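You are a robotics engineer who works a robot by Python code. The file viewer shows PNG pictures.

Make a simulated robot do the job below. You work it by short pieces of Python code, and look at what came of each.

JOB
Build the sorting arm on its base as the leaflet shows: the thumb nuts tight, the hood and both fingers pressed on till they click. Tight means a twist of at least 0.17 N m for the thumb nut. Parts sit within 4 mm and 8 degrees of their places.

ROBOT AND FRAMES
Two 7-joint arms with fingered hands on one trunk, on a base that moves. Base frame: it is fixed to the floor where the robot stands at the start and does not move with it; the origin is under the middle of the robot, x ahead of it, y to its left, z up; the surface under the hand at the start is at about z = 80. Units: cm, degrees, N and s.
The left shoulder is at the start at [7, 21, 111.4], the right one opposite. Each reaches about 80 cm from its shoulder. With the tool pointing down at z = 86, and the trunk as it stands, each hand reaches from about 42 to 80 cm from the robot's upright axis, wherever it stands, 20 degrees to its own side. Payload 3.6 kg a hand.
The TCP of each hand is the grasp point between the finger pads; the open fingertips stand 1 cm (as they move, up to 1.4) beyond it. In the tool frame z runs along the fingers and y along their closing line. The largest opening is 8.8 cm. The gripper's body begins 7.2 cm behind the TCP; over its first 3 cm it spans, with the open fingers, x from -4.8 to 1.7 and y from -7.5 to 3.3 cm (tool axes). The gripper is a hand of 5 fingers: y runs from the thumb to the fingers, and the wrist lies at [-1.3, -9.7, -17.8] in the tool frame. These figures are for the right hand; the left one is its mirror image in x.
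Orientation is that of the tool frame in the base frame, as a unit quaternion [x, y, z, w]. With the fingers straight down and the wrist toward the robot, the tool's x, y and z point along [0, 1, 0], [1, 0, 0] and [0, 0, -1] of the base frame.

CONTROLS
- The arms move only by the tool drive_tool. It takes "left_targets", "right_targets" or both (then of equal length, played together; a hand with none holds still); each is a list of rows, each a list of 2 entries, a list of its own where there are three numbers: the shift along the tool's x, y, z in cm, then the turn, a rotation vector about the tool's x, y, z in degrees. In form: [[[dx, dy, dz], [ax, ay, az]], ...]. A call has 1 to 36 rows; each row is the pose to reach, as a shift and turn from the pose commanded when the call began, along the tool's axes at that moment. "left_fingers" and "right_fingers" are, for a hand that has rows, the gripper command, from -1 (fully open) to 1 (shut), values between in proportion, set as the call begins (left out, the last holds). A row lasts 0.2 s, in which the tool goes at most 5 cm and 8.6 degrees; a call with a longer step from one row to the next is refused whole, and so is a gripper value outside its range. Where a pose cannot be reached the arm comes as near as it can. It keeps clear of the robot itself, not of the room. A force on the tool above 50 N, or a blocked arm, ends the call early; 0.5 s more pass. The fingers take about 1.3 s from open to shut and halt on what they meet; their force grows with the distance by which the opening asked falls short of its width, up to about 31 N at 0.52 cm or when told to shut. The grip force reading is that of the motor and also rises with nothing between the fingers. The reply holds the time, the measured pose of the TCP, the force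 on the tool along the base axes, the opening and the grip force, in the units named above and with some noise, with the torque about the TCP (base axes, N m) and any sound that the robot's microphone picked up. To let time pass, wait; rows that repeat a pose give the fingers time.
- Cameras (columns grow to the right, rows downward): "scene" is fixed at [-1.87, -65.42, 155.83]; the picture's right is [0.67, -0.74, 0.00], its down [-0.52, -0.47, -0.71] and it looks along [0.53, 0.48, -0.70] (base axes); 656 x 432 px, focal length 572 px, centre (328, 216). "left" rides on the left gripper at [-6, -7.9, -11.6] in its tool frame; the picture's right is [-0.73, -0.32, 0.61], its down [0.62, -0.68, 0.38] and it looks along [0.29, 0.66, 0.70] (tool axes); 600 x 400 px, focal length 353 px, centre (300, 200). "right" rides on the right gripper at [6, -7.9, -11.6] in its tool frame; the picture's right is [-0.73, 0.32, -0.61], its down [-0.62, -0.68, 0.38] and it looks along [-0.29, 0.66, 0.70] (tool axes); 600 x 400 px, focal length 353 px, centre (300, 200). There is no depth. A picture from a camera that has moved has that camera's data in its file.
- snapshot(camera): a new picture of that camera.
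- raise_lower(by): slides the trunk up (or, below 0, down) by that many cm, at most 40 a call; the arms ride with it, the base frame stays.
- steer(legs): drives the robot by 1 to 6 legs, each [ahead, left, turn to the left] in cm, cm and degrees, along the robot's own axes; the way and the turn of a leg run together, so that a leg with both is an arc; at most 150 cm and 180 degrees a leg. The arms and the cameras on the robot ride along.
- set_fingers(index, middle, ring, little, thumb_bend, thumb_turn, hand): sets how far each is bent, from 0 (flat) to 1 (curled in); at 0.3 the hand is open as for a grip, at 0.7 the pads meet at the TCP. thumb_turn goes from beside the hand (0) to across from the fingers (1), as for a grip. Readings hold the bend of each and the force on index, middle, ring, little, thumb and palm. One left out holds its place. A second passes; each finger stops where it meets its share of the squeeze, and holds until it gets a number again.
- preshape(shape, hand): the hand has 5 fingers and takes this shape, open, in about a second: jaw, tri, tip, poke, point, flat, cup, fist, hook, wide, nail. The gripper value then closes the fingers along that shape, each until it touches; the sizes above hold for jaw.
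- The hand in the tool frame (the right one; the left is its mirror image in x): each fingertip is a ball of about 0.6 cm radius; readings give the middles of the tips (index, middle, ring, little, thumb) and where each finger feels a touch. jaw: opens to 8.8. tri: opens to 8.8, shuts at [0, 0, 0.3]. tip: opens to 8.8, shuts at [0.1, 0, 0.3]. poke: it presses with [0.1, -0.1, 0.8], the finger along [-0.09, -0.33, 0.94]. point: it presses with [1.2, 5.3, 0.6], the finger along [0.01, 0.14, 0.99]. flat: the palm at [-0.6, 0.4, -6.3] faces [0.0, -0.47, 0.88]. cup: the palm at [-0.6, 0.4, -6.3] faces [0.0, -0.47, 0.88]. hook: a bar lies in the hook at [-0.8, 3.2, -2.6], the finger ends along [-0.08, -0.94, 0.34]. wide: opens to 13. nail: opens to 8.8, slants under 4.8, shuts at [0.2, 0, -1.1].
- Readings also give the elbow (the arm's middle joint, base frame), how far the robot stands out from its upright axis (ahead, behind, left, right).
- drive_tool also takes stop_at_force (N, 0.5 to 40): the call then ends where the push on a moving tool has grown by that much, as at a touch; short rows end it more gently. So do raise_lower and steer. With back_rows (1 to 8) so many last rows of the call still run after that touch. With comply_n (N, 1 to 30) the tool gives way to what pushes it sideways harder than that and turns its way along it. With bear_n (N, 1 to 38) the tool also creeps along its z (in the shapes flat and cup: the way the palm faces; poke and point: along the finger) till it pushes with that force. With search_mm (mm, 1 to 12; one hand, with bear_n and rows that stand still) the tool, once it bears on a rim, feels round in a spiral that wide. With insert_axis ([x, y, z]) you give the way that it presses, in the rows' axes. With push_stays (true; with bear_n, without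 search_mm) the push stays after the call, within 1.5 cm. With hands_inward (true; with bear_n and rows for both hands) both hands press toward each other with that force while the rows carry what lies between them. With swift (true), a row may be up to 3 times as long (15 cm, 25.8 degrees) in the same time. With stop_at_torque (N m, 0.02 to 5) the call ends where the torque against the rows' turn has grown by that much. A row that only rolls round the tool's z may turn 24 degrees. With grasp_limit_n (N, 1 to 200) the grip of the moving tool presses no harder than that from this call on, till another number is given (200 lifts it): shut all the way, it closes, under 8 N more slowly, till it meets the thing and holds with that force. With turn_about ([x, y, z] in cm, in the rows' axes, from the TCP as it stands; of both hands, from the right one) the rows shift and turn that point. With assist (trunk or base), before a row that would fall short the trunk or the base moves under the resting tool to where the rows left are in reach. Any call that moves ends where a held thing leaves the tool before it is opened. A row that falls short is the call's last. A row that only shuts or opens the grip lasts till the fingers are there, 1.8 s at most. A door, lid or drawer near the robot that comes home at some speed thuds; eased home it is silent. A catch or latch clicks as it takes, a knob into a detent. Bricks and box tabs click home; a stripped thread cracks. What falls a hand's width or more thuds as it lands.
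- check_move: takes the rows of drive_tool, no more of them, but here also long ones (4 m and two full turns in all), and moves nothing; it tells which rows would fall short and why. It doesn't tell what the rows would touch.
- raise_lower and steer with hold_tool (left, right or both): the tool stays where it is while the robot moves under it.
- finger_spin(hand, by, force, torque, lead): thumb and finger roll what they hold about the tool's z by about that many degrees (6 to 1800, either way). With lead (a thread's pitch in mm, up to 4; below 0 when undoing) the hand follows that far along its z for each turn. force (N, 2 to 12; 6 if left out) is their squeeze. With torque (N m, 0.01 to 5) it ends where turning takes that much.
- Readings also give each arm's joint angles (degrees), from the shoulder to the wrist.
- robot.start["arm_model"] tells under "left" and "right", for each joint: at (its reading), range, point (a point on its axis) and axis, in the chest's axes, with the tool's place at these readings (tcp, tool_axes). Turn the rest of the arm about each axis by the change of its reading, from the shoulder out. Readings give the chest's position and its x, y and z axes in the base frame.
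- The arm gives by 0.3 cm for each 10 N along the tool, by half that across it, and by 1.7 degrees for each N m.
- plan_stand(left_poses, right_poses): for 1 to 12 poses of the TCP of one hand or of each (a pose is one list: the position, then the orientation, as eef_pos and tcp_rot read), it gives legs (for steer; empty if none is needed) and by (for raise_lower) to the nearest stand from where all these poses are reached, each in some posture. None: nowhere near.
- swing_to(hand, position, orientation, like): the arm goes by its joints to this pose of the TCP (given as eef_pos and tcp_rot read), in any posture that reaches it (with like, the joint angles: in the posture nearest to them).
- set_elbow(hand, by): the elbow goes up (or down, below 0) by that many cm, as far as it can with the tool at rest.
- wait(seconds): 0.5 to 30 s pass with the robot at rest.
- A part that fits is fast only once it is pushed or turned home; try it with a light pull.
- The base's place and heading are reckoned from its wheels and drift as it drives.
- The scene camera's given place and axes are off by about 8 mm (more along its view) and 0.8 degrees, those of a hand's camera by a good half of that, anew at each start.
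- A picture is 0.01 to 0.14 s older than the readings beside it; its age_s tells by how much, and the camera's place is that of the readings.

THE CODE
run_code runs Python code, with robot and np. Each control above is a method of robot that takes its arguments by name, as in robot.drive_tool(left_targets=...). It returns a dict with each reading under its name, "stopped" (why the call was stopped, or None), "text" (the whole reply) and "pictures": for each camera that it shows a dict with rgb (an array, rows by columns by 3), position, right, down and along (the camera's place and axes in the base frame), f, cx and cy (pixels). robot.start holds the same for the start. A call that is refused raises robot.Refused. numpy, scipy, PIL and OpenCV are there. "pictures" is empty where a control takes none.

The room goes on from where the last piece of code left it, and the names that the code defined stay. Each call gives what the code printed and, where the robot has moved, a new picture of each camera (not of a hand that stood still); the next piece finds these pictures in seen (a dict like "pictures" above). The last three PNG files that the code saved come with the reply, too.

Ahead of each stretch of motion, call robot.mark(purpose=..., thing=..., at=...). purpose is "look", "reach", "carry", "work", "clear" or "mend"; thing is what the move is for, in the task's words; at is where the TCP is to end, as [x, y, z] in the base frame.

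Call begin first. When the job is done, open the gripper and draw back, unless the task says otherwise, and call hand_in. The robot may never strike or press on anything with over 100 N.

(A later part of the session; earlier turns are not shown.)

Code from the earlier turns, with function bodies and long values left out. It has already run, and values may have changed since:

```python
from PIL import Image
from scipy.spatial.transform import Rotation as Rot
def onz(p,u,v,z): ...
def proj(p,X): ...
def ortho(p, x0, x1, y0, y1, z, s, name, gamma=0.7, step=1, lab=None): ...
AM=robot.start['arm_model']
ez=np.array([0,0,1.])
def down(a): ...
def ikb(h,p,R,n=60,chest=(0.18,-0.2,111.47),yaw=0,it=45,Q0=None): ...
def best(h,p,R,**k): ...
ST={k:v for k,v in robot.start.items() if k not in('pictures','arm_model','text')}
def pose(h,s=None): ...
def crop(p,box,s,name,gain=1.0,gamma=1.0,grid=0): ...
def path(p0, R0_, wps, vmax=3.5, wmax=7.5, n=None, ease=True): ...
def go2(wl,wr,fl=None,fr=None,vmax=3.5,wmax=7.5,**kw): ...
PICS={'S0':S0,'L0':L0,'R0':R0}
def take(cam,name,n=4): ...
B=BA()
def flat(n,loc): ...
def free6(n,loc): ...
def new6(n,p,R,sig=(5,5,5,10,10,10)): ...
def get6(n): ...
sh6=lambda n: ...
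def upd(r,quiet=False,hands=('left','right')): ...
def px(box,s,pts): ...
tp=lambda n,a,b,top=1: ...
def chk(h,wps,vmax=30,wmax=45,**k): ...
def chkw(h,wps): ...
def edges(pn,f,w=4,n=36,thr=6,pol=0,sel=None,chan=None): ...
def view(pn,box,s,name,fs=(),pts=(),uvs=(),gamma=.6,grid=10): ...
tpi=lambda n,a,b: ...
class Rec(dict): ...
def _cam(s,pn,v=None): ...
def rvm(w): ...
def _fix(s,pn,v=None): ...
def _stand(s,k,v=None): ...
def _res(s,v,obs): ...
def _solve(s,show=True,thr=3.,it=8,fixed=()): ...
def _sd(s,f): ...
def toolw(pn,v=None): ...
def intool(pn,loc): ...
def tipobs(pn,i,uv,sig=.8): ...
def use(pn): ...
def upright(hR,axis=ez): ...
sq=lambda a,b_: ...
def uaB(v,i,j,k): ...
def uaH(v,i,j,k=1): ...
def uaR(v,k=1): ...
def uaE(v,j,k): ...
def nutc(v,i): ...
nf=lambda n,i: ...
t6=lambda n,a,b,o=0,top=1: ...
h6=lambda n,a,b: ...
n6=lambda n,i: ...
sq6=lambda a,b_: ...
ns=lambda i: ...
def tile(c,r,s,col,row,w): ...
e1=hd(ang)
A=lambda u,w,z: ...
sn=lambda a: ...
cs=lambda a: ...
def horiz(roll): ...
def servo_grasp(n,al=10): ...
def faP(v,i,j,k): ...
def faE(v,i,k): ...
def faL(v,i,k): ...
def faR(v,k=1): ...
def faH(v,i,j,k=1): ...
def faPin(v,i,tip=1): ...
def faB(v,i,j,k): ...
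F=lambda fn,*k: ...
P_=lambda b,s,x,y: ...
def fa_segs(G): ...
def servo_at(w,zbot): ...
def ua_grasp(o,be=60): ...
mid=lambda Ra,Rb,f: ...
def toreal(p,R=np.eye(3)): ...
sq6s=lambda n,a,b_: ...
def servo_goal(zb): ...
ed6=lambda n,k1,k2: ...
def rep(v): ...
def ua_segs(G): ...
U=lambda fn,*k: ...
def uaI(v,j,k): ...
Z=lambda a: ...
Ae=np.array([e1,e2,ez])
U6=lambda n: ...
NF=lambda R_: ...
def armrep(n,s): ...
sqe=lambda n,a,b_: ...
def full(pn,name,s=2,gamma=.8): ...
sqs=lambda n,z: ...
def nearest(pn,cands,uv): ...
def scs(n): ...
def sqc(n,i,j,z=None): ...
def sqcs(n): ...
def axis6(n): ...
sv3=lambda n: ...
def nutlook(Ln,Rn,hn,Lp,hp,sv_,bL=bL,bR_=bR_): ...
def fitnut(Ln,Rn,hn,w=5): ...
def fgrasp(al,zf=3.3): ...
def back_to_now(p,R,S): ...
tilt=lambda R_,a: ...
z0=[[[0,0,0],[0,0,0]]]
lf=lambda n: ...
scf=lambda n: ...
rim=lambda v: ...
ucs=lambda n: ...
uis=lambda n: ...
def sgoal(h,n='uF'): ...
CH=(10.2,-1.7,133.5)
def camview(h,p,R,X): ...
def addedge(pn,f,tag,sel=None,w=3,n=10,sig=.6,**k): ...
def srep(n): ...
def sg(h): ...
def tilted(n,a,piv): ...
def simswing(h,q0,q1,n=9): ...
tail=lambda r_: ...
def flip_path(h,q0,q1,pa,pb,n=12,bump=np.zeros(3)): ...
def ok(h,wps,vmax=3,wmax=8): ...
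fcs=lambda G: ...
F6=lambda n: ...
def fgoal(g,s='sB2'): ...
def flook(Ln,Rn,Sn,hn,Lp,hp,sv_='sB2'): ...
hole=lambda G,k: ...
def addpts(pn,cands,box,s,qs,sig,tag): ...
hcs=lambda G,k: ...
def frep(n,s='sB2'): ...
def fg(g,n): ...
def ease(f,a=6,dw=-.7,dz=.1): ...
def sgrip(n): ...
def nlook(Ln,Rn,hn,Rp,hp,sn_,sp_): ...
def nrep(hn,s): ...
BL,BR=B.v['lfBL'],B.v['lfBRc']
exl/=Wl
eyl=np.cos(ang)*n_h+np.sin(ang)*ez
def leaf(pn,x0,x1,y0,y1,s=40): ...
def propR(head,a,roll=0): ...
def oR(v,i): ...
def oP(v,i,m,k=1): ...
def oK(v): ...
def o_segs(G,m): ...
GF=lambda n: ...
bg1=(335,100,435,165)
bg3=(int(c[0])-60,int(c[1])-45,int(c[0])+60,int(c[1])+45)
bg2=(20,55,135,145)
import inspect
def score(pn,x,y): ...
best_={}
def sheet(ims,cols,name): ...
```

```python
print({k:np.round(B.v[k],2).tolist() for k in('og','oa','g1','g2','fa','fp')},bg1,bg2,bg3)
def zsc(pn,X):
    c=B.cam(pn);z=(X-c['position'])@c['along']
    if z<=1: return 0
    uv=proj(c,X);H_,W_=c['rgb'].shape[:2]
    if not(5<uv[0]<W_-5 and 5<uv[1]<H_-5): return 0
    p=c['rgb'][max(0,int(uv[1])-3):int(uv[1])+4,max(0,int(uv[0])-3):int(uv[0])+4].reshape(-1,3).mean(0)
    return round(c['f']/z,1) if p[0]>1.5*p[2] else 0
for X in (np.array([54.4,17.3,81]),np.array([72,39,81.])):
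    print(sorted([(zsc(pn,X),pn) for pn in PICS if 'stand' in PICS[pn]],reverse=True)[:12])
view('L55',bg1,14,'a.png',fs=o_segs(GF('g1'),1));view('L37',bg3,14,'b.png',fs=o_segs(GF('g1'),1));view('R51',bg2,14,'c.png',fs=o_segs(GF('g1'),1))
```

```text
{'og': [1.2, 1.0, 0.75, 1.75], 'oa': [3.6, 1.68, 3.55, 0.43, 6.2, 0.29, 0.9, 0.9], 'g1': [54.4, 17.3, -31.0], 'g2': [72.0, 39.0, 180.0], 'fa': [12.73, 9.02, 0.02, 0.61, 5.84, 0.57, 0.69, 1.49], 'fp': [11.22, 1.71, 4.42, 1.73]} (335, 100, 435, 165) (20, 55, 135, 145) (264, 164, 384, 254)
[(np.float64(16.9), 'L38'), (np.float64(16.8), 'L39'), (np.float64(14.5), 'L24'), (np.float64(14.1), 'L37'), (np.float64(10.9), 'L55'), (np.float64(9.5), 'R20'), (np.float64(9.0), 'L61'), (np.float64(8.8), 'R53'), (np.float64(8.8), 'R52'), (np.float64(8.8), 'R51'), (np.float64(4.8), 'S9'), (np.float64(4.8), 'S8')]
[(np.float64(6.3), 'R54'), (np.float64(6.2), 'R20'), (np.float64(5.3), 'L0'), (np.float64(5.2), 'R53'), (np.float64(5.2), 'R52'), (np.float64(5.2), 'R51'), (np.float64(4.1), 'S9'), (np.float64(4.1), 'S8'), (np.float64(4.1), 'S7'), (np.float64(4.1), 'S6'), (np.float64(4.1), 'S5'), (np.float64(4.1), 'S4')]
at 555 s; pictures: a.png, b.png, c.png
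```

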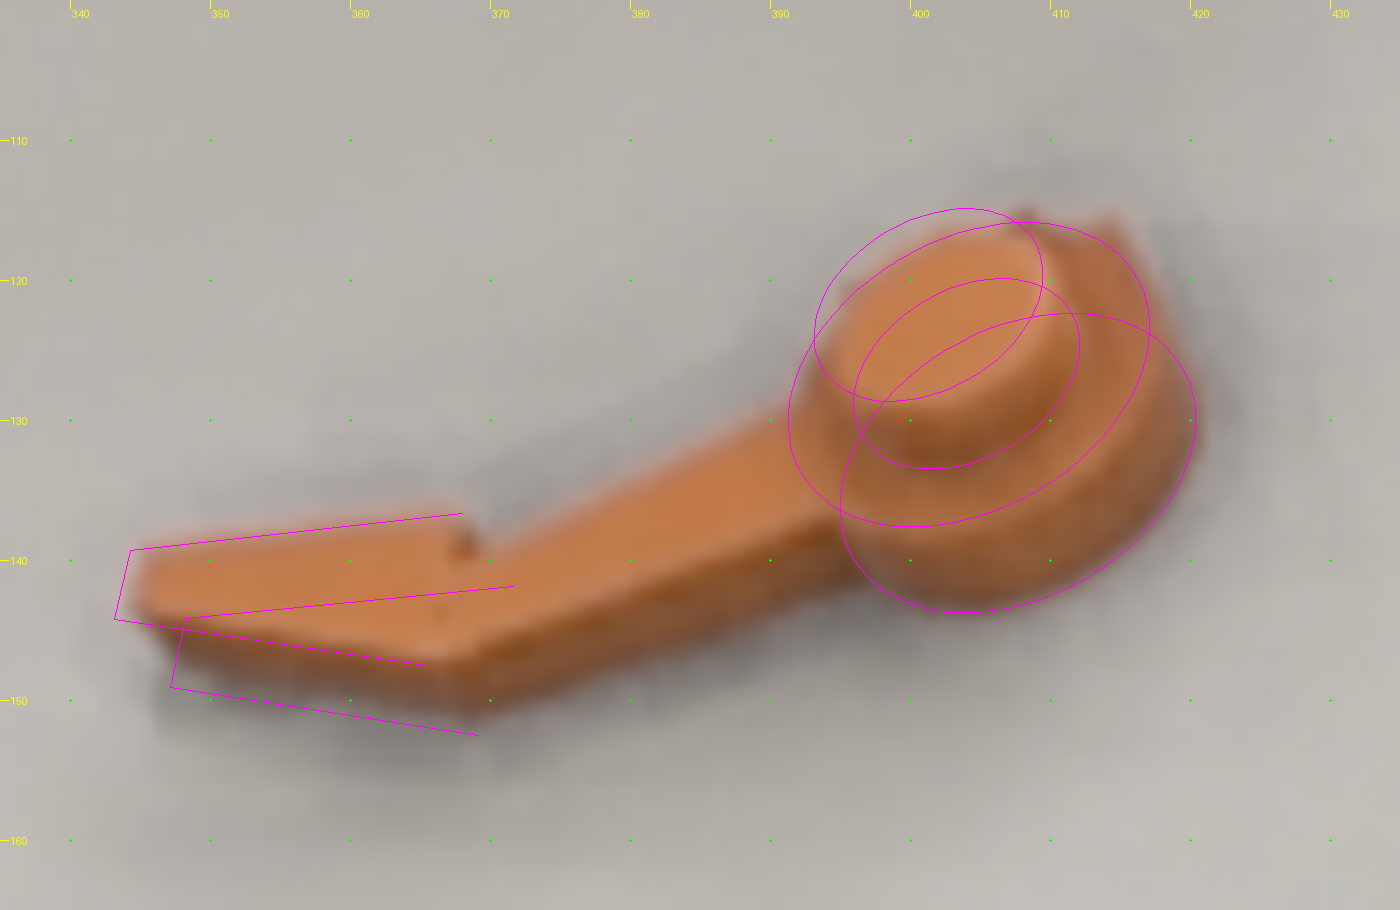

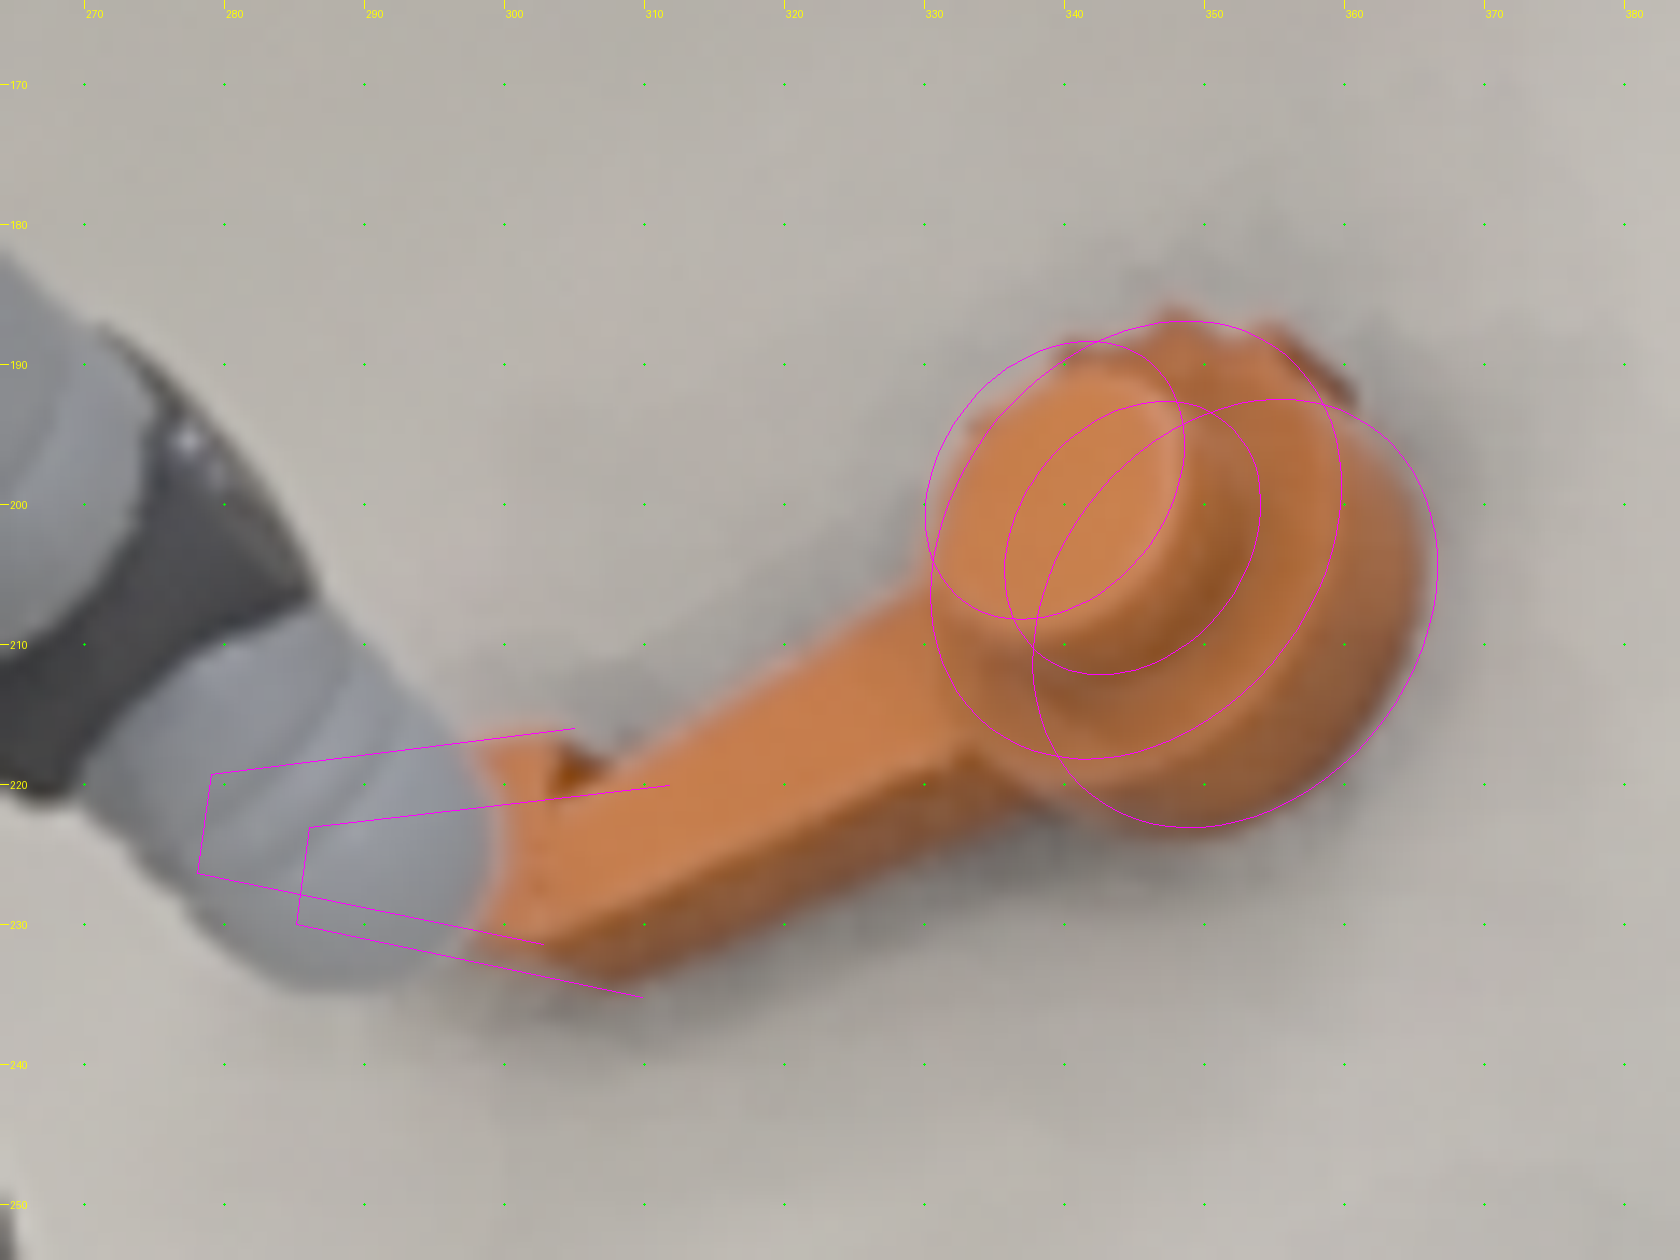

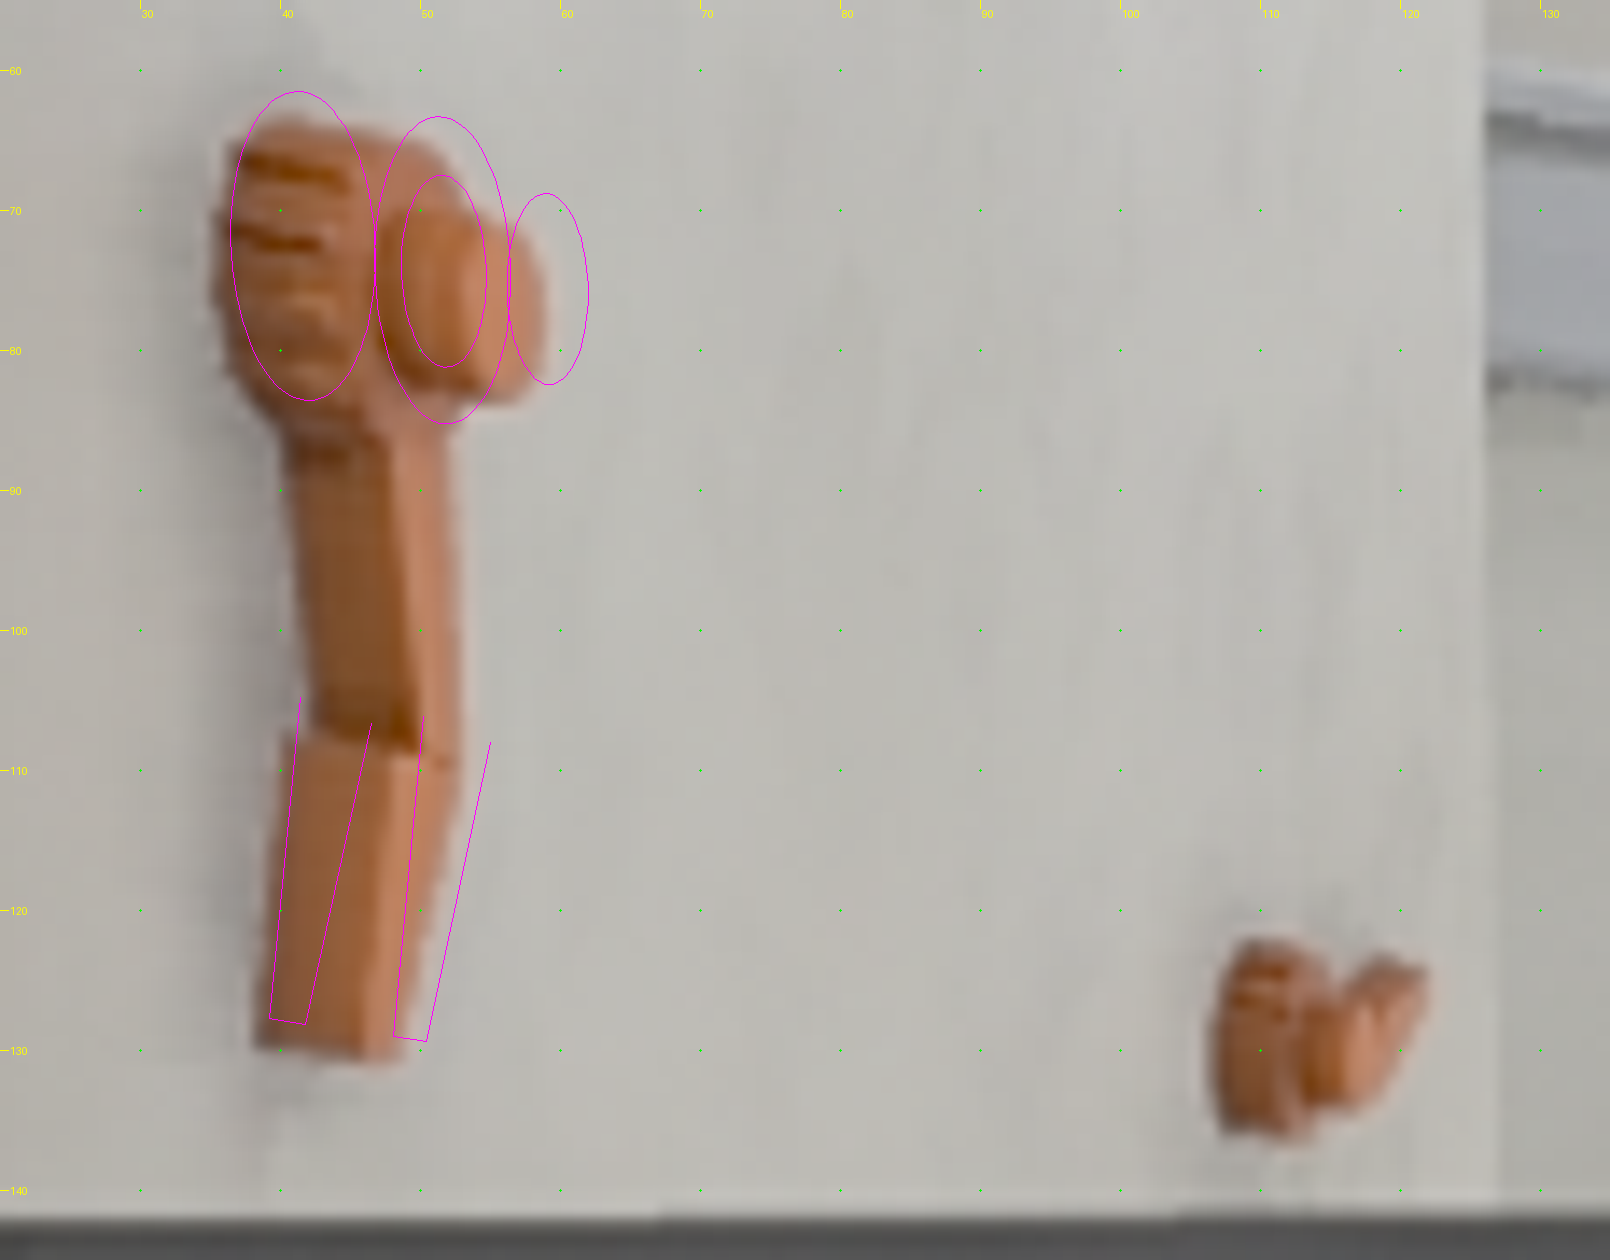

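```python
G=GF('g1')
def addring(pn,f,box,s,qs,sig=.6,tag=''): B.add(pn,f,px(box,s,qs),sig,tag)
def addp(pn,f,box,s,q,sig=.8,tag=''): B.add(pn,f,P_(box,s,*q),sig,tag)
B.par('og',[1.2,.85,.72,1.5],.3);B.par('oa',[3.6,1.68,3.55,.43,6.2,.29,.9,.8],np.array([.4,.3,.4,.3,.4,.03,.1,.3]))
addring('L55',G(oR,3),bg1,14,[(840,345),(870,385),(920,405),(980,395),(1030,350),(1055,290),(1040,248),(985,232),(930,243),(870,285)],tag='kt')
addring('L55',G(oR,0),bg1,14,[(920,605),(990,612),(1060,595),(1130,545),(1180,480),(1198,410)],tag='hb')
addring('L55',G(oR,1),bg1,14,[(840,515),(900,540),(980,533),(1060,497),(1120,440),(1160,375)],tag='ht')
for i,k,q in[(0,1,(437,660)),(1,1,(448,505)),(2,1,(150,542)),(3,1,(130,605)),(0,0,(475,722)),(3,0,(172,655))]: addp('L55',G(oP,i,1,k),bg1,14,q,tag='oP%d%d'%(i,k))
addring('L37',G(oR,3),bg3,14,[(932,560),(960,615),(1020,638),(1090,620),(1150,565),(1185,480),(1170,405),(1110,370),(1040,385),(965,460)],tag='kt')
addring('L37',G(oR,0),bg3,14,[(1100,825),(1180,840),(1270,815),(1350,745),(1405,660),(1428,560)],tag='hb')
addring('L37',G(oR,1),bg3,14,[(960,742),(1050,785),(1150,772),(1240,715),(1300,630),(1330,540)],tag='ht')
for i,k,q in[(0,1,(545,948)),(0,0,(620,987)),(1,1,(560,735))]: addp('L37',G(oP,i,1,k),bg3,14,q,tag='oP%d%d'%(i,k))
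for i,k,q in[(2,1,(362,1055)),(3,1,(402,1062)),(2,0,(255,1045)),(1,0,(285,735)),(1,1,(395,750))]: addp('R51',G(oP,i,1,k),bg2,14,q,tag='oP%d%d'%(i,k))
addring('R51',G(oR,3),bg2,14,[(545,310),(535,255),(505,228),(465,260),(462,320),(480,385),(515,402),(540,360)],tag='kt')
B.solve(show=['og','oa','g1'],thr=3.5)
def abox(pn,X,r):
    u,v=proj(B.cam(pn),np.array(X));return (int(u-r),int(v-r),int(u+r),int(v+r))
B.v['g2'][2]=50
bx={pn:abox(pn,[73.5,41,80.8],30) for pn in('R54','R20','L0','S28','R51','S4')};print(bx)
sheet([view(pn,bx[pn],8,None,fs=o_segs(GF('g2'),-1)) for pn in bx],3,'b.png')
sheet([view('L55',bg1,7,None,fs=o_segs(G,1)),view('L37',bg3,6,None,fs=o_segs(G,1)),view('R51',bg2,6,None,fs=o_segs(G,1)),view('L38',abox('L38',[56,16.5,81],70),4,None,fs=o_segs(G,1))],2,'a.png')
```

```text
og [1.26 0.85 0.72 1.46] +- [0.02 0.04 0.01 0.03]
oa [3.57 1.7  3.65 0.43 6.18 0.29 0.88 0.75] +- [0.05 0.06 0.05 0.07 0.05 0.03 0.07 0.04]
g1 [ 54.51  17.2  -32.15] +- [0.05 0.06 0.68]
rms 0.71 [('S3', 'ua', [2.2, -1.5]), ('R0', 'ua', [3.3, -2.2]), ('S9', 'f', [-2.4, -1.3]), ('L40', 'hU', [3.5, 0.3]), ('L40', 'hU', [3.1, 0.9]), ('L68', 'hF', [-0.2, -0.2, -0.1, 0.1, -0.1, -0.2, -0.1, 0.2, 2.4, -0.1, 0.0, 0.0, 0.1, -0.0, -0.0, 0.3]), ('L71', 'hF4', [4.8, -0.7])]
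{'R54': (1, 4, 61, 64), 'R20': (401, 9, 461, 69), 'L0': (141, 330, 201, 390), 'S28': (177, 41, 237, 101), 'R51': (88, 100, 148, 160), 'S4': (177, 41, 237, 101)}
at 555 s; pictures: b.png, a.png
```

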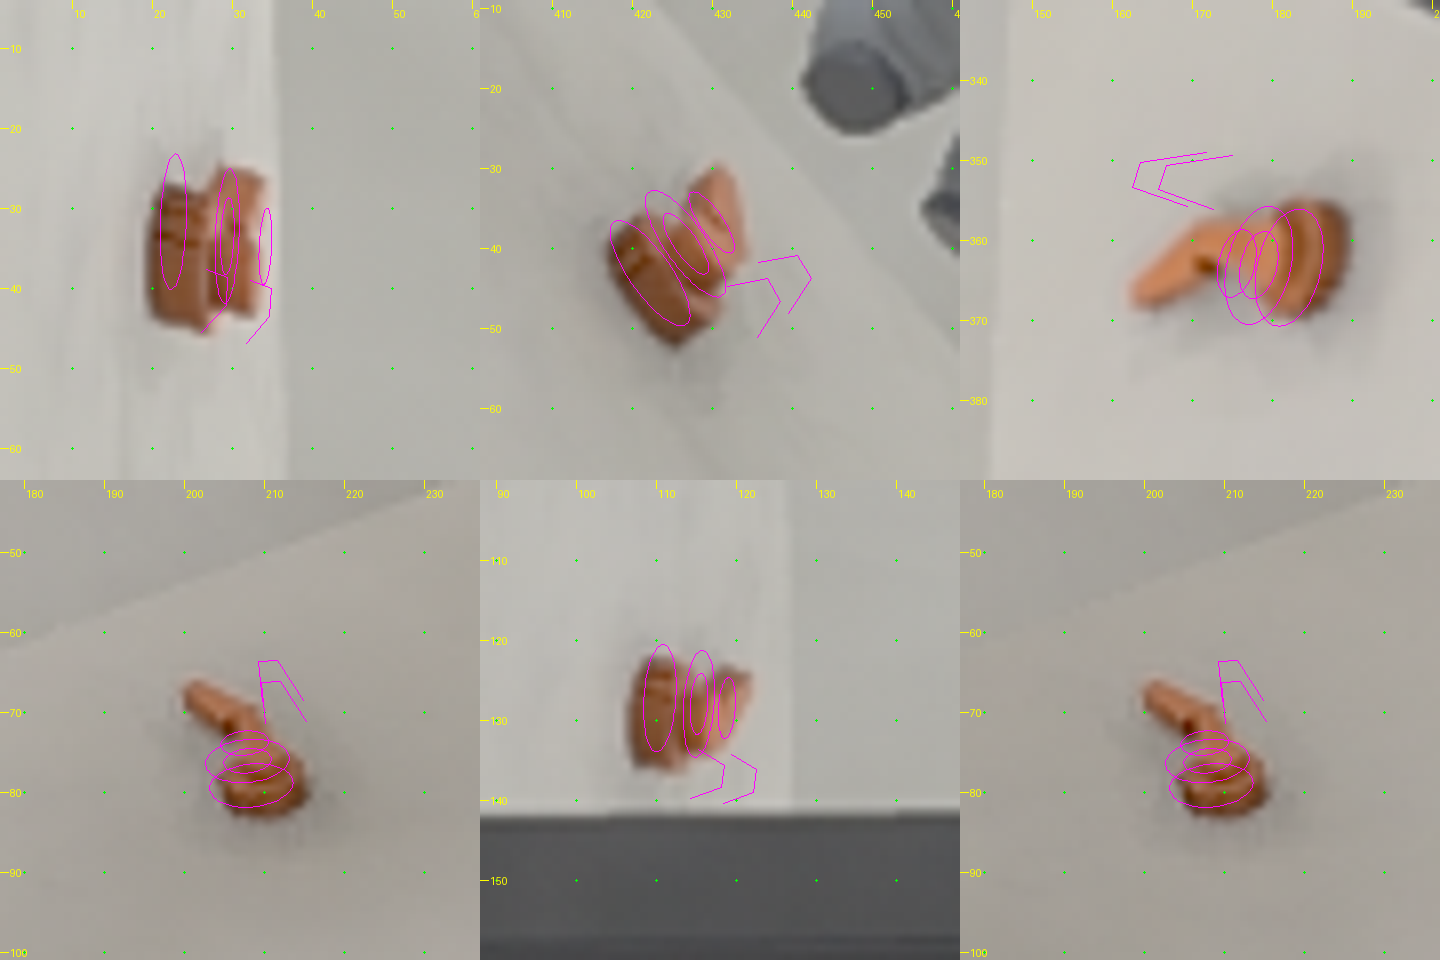

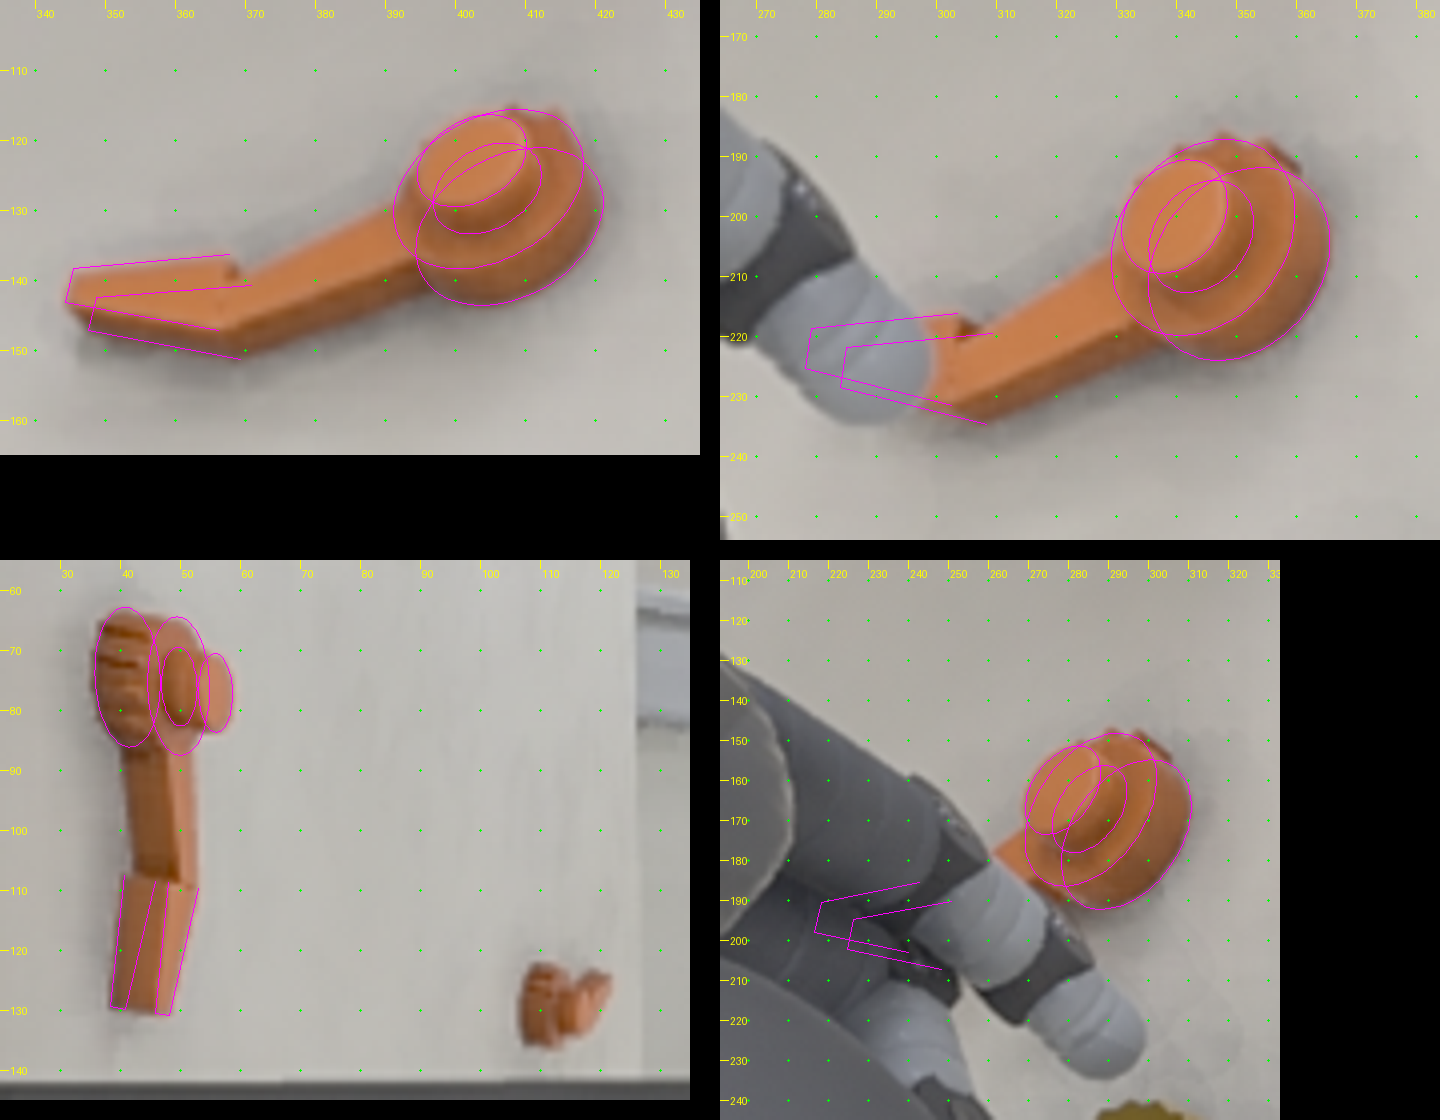

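```python
G2=GF('g2');B.par('g2',[71.7,38.3,70],np.array([2,2,30.]))
sh=lambda qs,ox,oy:[(x-ox,y-oy) for x,y in qs]
addring('R54',G2(oR,0),bx['R54'],8,[(147,250),(150,315),(155,195)],1,'g2')
addring('L0',G2(oR,0),bx['L0'],8,sh([(1350,225),(1340,280),(1305,317),(1330,200)],960,0),1,'g2')
addp('L0',G2(oP,3,-1,1),bx['L0'],8,(170,292),1.2,'g2');addp('L0',G2(oP,0,-1,1),bx['L0'],8,(235,222),1.2,'g2')
addring('S28',G2(oR,0),bx['S28'],8,sh([(222,800),(260,820),(305,800)],0,480),1,'g2');addp('S28',G2(oP,3,-1,1),bx['S28'],8,(195,200),1,'g2')
addring('R20',G2(oR,0),bx['R20'],8,sh([(605,245),(635,310),(675,347)],480,0),1,'g2');addp('R20',G2(oP,2,-1,1),bx['R20'],8,(235,165),1.2,'g2')
B.solve(show=['g2'],thr=5)
sheet([view(pn,bx[pn],8,None,fs=o_segs(G2,-1)) for pn in bx],3,'b.png')
for h in('left','right'): print(h,ST[h+'_fingertips'],ST[h+'_force'],ST[h+'_torque'],ST[h+'_gripper_width'],ST[h+'_gripper_force'])
print(AM['left']['range'],ST['chest_position'] if 'chest_position' in ST else [k for k in ST if 'chest' in k or 'trunk' in k])
def bq(h,p,R,ch=CH):
    o=ikb(h,p,R,chest=ch);return ('%3.0f %s'%(o[0][0],np.round(o[0][1]).astype(int).tolist())) if o else '-'
g2=B.v['g2'];g1=B.v['g1']
for d in(-60,-30,0,30,60,90):
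    print(d,'place',bq('left',A(0,-5,102),down(-97.5+d)),'| g1',bq('left',[g1[0],g1[1],81.9],down(g1[2]+d)),'| g2',bq('left',[g2[0],g2[1],81.9],down(g2[2]+d)),'| g2 low',bq('left',[g2[0],g2[1],81.9],down(g2[2]+d),np.array(CH)-[0,0,12]))
```

```text
g2 [71.82 38.08 78.05] +- [0.12 0.14 1.46]
rms 0.7 [('R0', 'ua', [3.3, -2.2]), ('L40', 'hU', [3.1, 0.9]), ('L71', 'hF4', [4.8, -0.7])]
left [[-0.72, 1.42, 0.29], [0.84, 1.56, 0.24], [2.17, -0.42, -5.46], [3.05, -0.51, -5.94], [-0.03, -1.69, 0.2]] [-1.4, 0.8, 0.8] [0.04, -0.03, 0.0] 1.91 14.5
right [[0.13, 1.6, 0.3], [-0.68, -0.23, -4.89], [-2.04, -0.36, -5.44], [-3.1, -0.33, -5.93], [-0.14, -1.28, 0.15]] [0.9, -2.3, -0.2] [-0.3, 0.07, -0.01] 1.56 30.6
[[-66.0, 170.0], [-23.0, 147.0], [-147.0, 147.0], [2.0, 144.0], [-164.0, 164.0], [-81.0, 81.0], [-172.0, 172.0]] ['trunk travel left (down, up)', 'chest position', 'chest axes']
-60 place   8 [87, -12, -117, 55, -38, 73, 75] | g1  40 [55, 42, -101, 70, 124, -39, -93] | g2  32 [41, 29, -43, 34, 34, -30, 27] | g2 low  45 [71, 51, -102, 68, 51, -36, 63]
-30 place  25 [80, 2, -102, 74, -62, 56, 112] | g1  57 [42, 49, -85, 84, 88, -24, -42] | g2  25 [52, 25, -79, 27, 33, -41, 81] | g2 low  28 [78, 43, -114, 65, -129, 53, -83]
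0 place  33 [73, 10, -95, 90, 86, -47, -21] | g1  51 [44, 50, -94, 93, 18, -25, 52] | g2 - | g2 low  18 [82, 29, -129, 49, -106, 63, -65]
30 place  34 [77, 11, -101, 101, 53, -47, 36] | g1  32 [55, 44, -111, 98, 3, -49, 101] | g2 - | g2 low -
60 place  23 [90, 1, -115, 105, 42, -58, 88] | g1  19 [-6, 1, -12, 96, -26, -62, 46] | g2 - | g2 low -
90 place  10 [98, -13, -122, 100, 54, -70, 121] | g1   9 [-1, -13, -4, 88, 133, 72, -111] | g2 - | g2 low -
at 555 s; pictures: b.png
```

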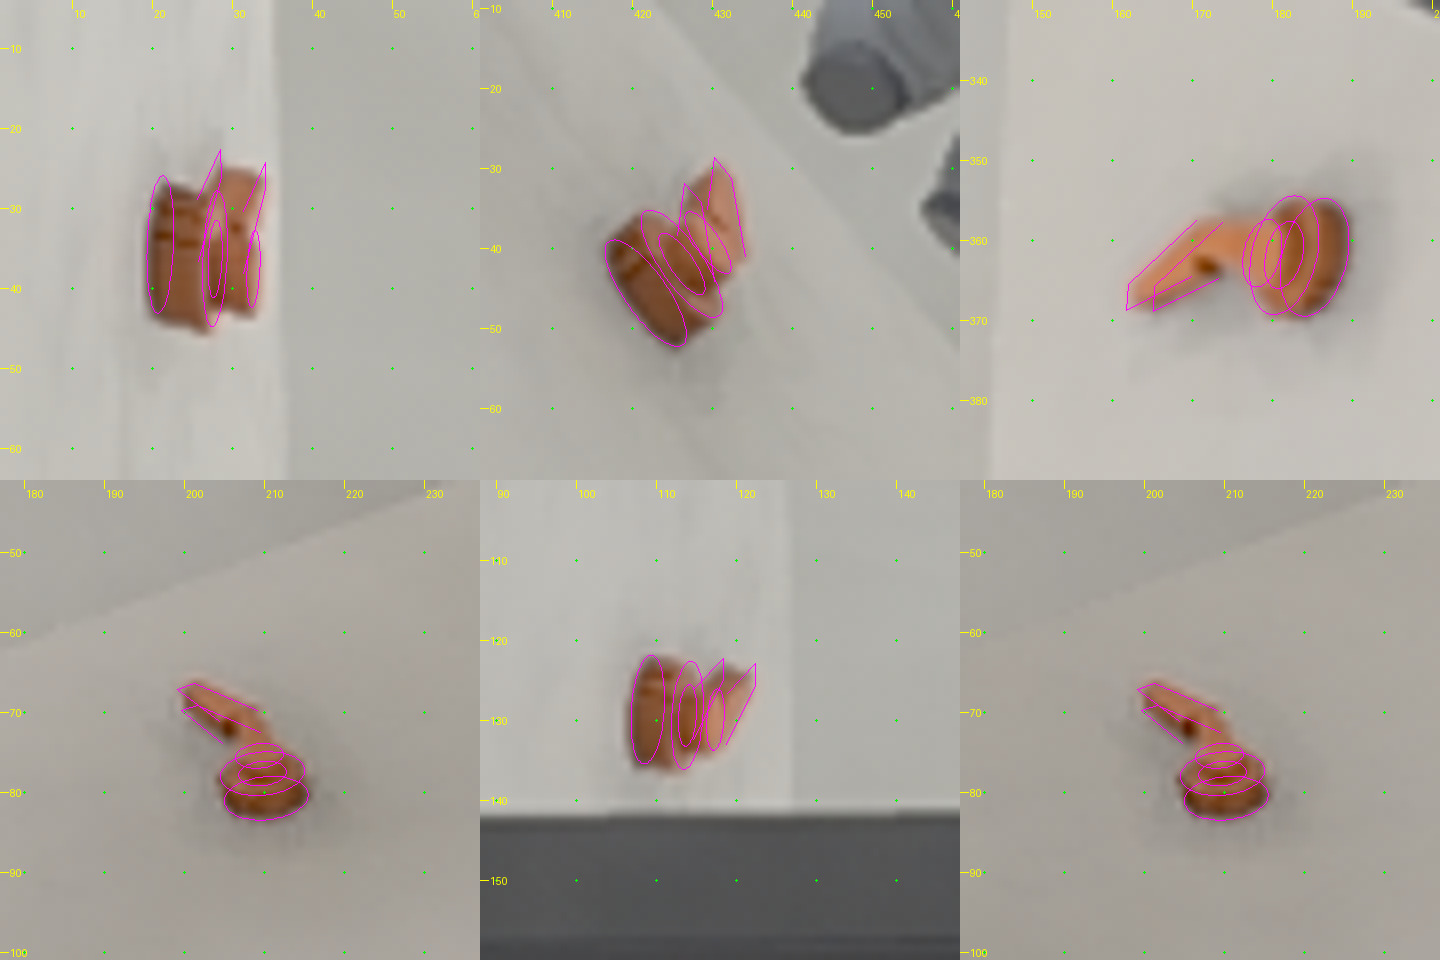

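```python
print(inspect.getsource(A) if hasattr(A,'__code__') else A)
toA=lambda p:np.r_[(Ae@(np.array(p)-A(0,0,0)))]
for head in(70,80,90):
    print(head,[bq('right',A(u,-5.3,99),propR(head,a)) for u in(-1.4,1.4) for a in(33,40)])
tr,Rr=pose('right');tl,Rl=pose('left');print(toA(tr),toA(tl))
RP=propR(80,38);print('turn',np.degrees(Rot.from_matrix(Rr.T@RP).magnitude()))
wr=[(tr-4*e1,Rr),(A(-10.5,-1,97.5),mid(Rr,RP,.45)),(A(-6,-10,95.5),mid(Rr,RP,.85)),(A(0.5,-9.5,95.5),RP)]
print(ok('right',wr,vmax=4))
g1=B.v['g1'];RG1=down(g1[2])
wl=[(tl+5*ez,Rl),(np.array([53,7,104.]),mid(Rl,RG1,.4)),(np.array([54.3,16,93.]),mid(Rl,RG1,.9)),(np.array([g1[0],g1[1],85.5]),RG1)]
print(ok('left',wl,vmax=4))
print(camview('right',A(0.5,-9.5,95.5),RP,A(1.35,-5,101)),camview('right',A(1.4,-5.5,99),RP,A(1.35,-5,101)))
```

```text
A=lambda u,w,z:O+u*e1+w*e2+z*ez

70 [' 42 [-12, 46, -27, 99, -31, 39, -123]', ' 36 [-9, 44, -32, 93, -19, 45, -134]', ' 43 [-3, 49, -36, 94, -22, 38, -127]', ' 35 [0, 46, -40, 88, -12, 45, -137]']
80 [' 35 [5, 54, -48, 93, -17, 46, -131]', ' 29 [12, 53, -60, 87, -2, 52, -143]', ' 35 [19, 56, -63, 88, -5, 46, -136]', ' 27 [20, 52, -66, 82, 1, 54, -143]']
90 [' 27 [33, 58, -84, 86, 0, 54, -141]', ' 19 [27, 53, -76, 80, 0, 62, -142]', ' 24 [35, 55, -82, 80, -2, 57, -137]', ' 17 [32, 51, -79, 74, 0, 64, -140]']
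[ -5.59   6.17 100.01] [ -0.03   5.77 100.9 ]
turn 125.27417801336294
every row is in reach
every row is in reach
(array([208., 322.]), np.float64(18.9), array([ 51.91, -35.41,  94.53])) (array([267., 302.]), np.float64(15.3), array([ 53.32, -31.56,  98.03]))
at 555 s; pictures: scene
```

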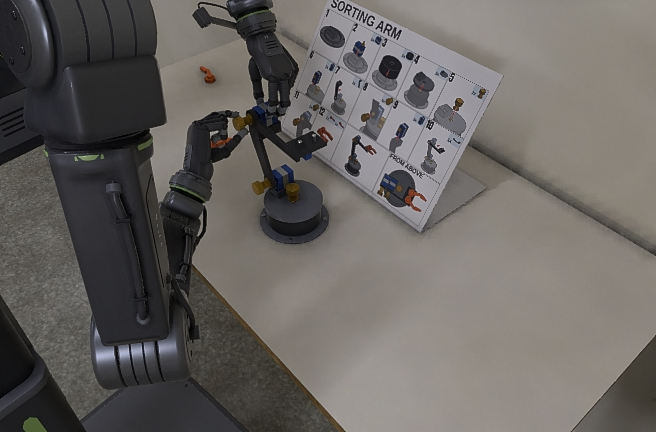

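```python
robot.mark(purpose='clear',thing='thumb nut and servo',at=(tr-4*e1).round(1).tolist())
upd(robot.drive_tool(left_targets=[z0] if np.ndim(z0)==2 else z0,right_targets=[z0] if np.ndim(z0)==2 else z0,left_fingers=-0.1,right_fingers=0.05))
tr,Rr=pose('right');tl,Rl=pose('left')
go2([(tl+5*ez,Rl),(np.array([52.5,2,105.5]),mid(Rl,RG1,.2))],[(tr-4*e1,Rr),(A(-10.5,2,98.5),mid(Rr,RP,.2))],vmax=2.5)
take('left','L84');take('right','R70');take('scene','S29')
for n in ['S29','L84','R70']: crop(PICS[n],(0,0,PICS[n]['rgb'].shape[1],PICS[n]['rgb'].shape[0]),2,n+'.png',gamma=.7,grid=50)
```

```text
t 557.2 [] 
  left [51.79, -5.01, 100.91] F [-0.37, -0.13, 0.29] T [-0.01, -0.01, 0.01] w 4.81 ff [0.1, 0.0, 0.1, 0.0, 0.1, 0.0] q [81, 25, -106, 93, 114, -44, -44]
  right [46.3, -3.91, 100.04] F [0.36, -0.08, -0.32] T [-0.01, 0.0, 0.02] w 4.24 ff [0.0, 0.1, 0.0, 0.1, 0.0, 0.0] q [-15, 16, -49, 95, 34, 58, -88]
t 559.0 [] 
  left [52.4, 1.96, 105.65] F [0.3, 0.5, 0.5] T [0.03, -0.02, 0.02] w 4.83 ff [0.0, 0.0, 0.1, 0.1, 0.1, 0.0] q [89, 40, -108, 108, 107, -40, -29]
  right [41.06, -7.37, 98.59] F [-0.4, 0.0, -0.3] T [0.02, 0.01, 0.0] w 4.19 ff [0.0, 0.0, 0.0, 0.0, 0.0, 0.0] q [-17, 24, -50, 89, 20, 69, -95]
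at 559 s; pictures: scene, right, left, S29.png, L84.png, R70.png
```

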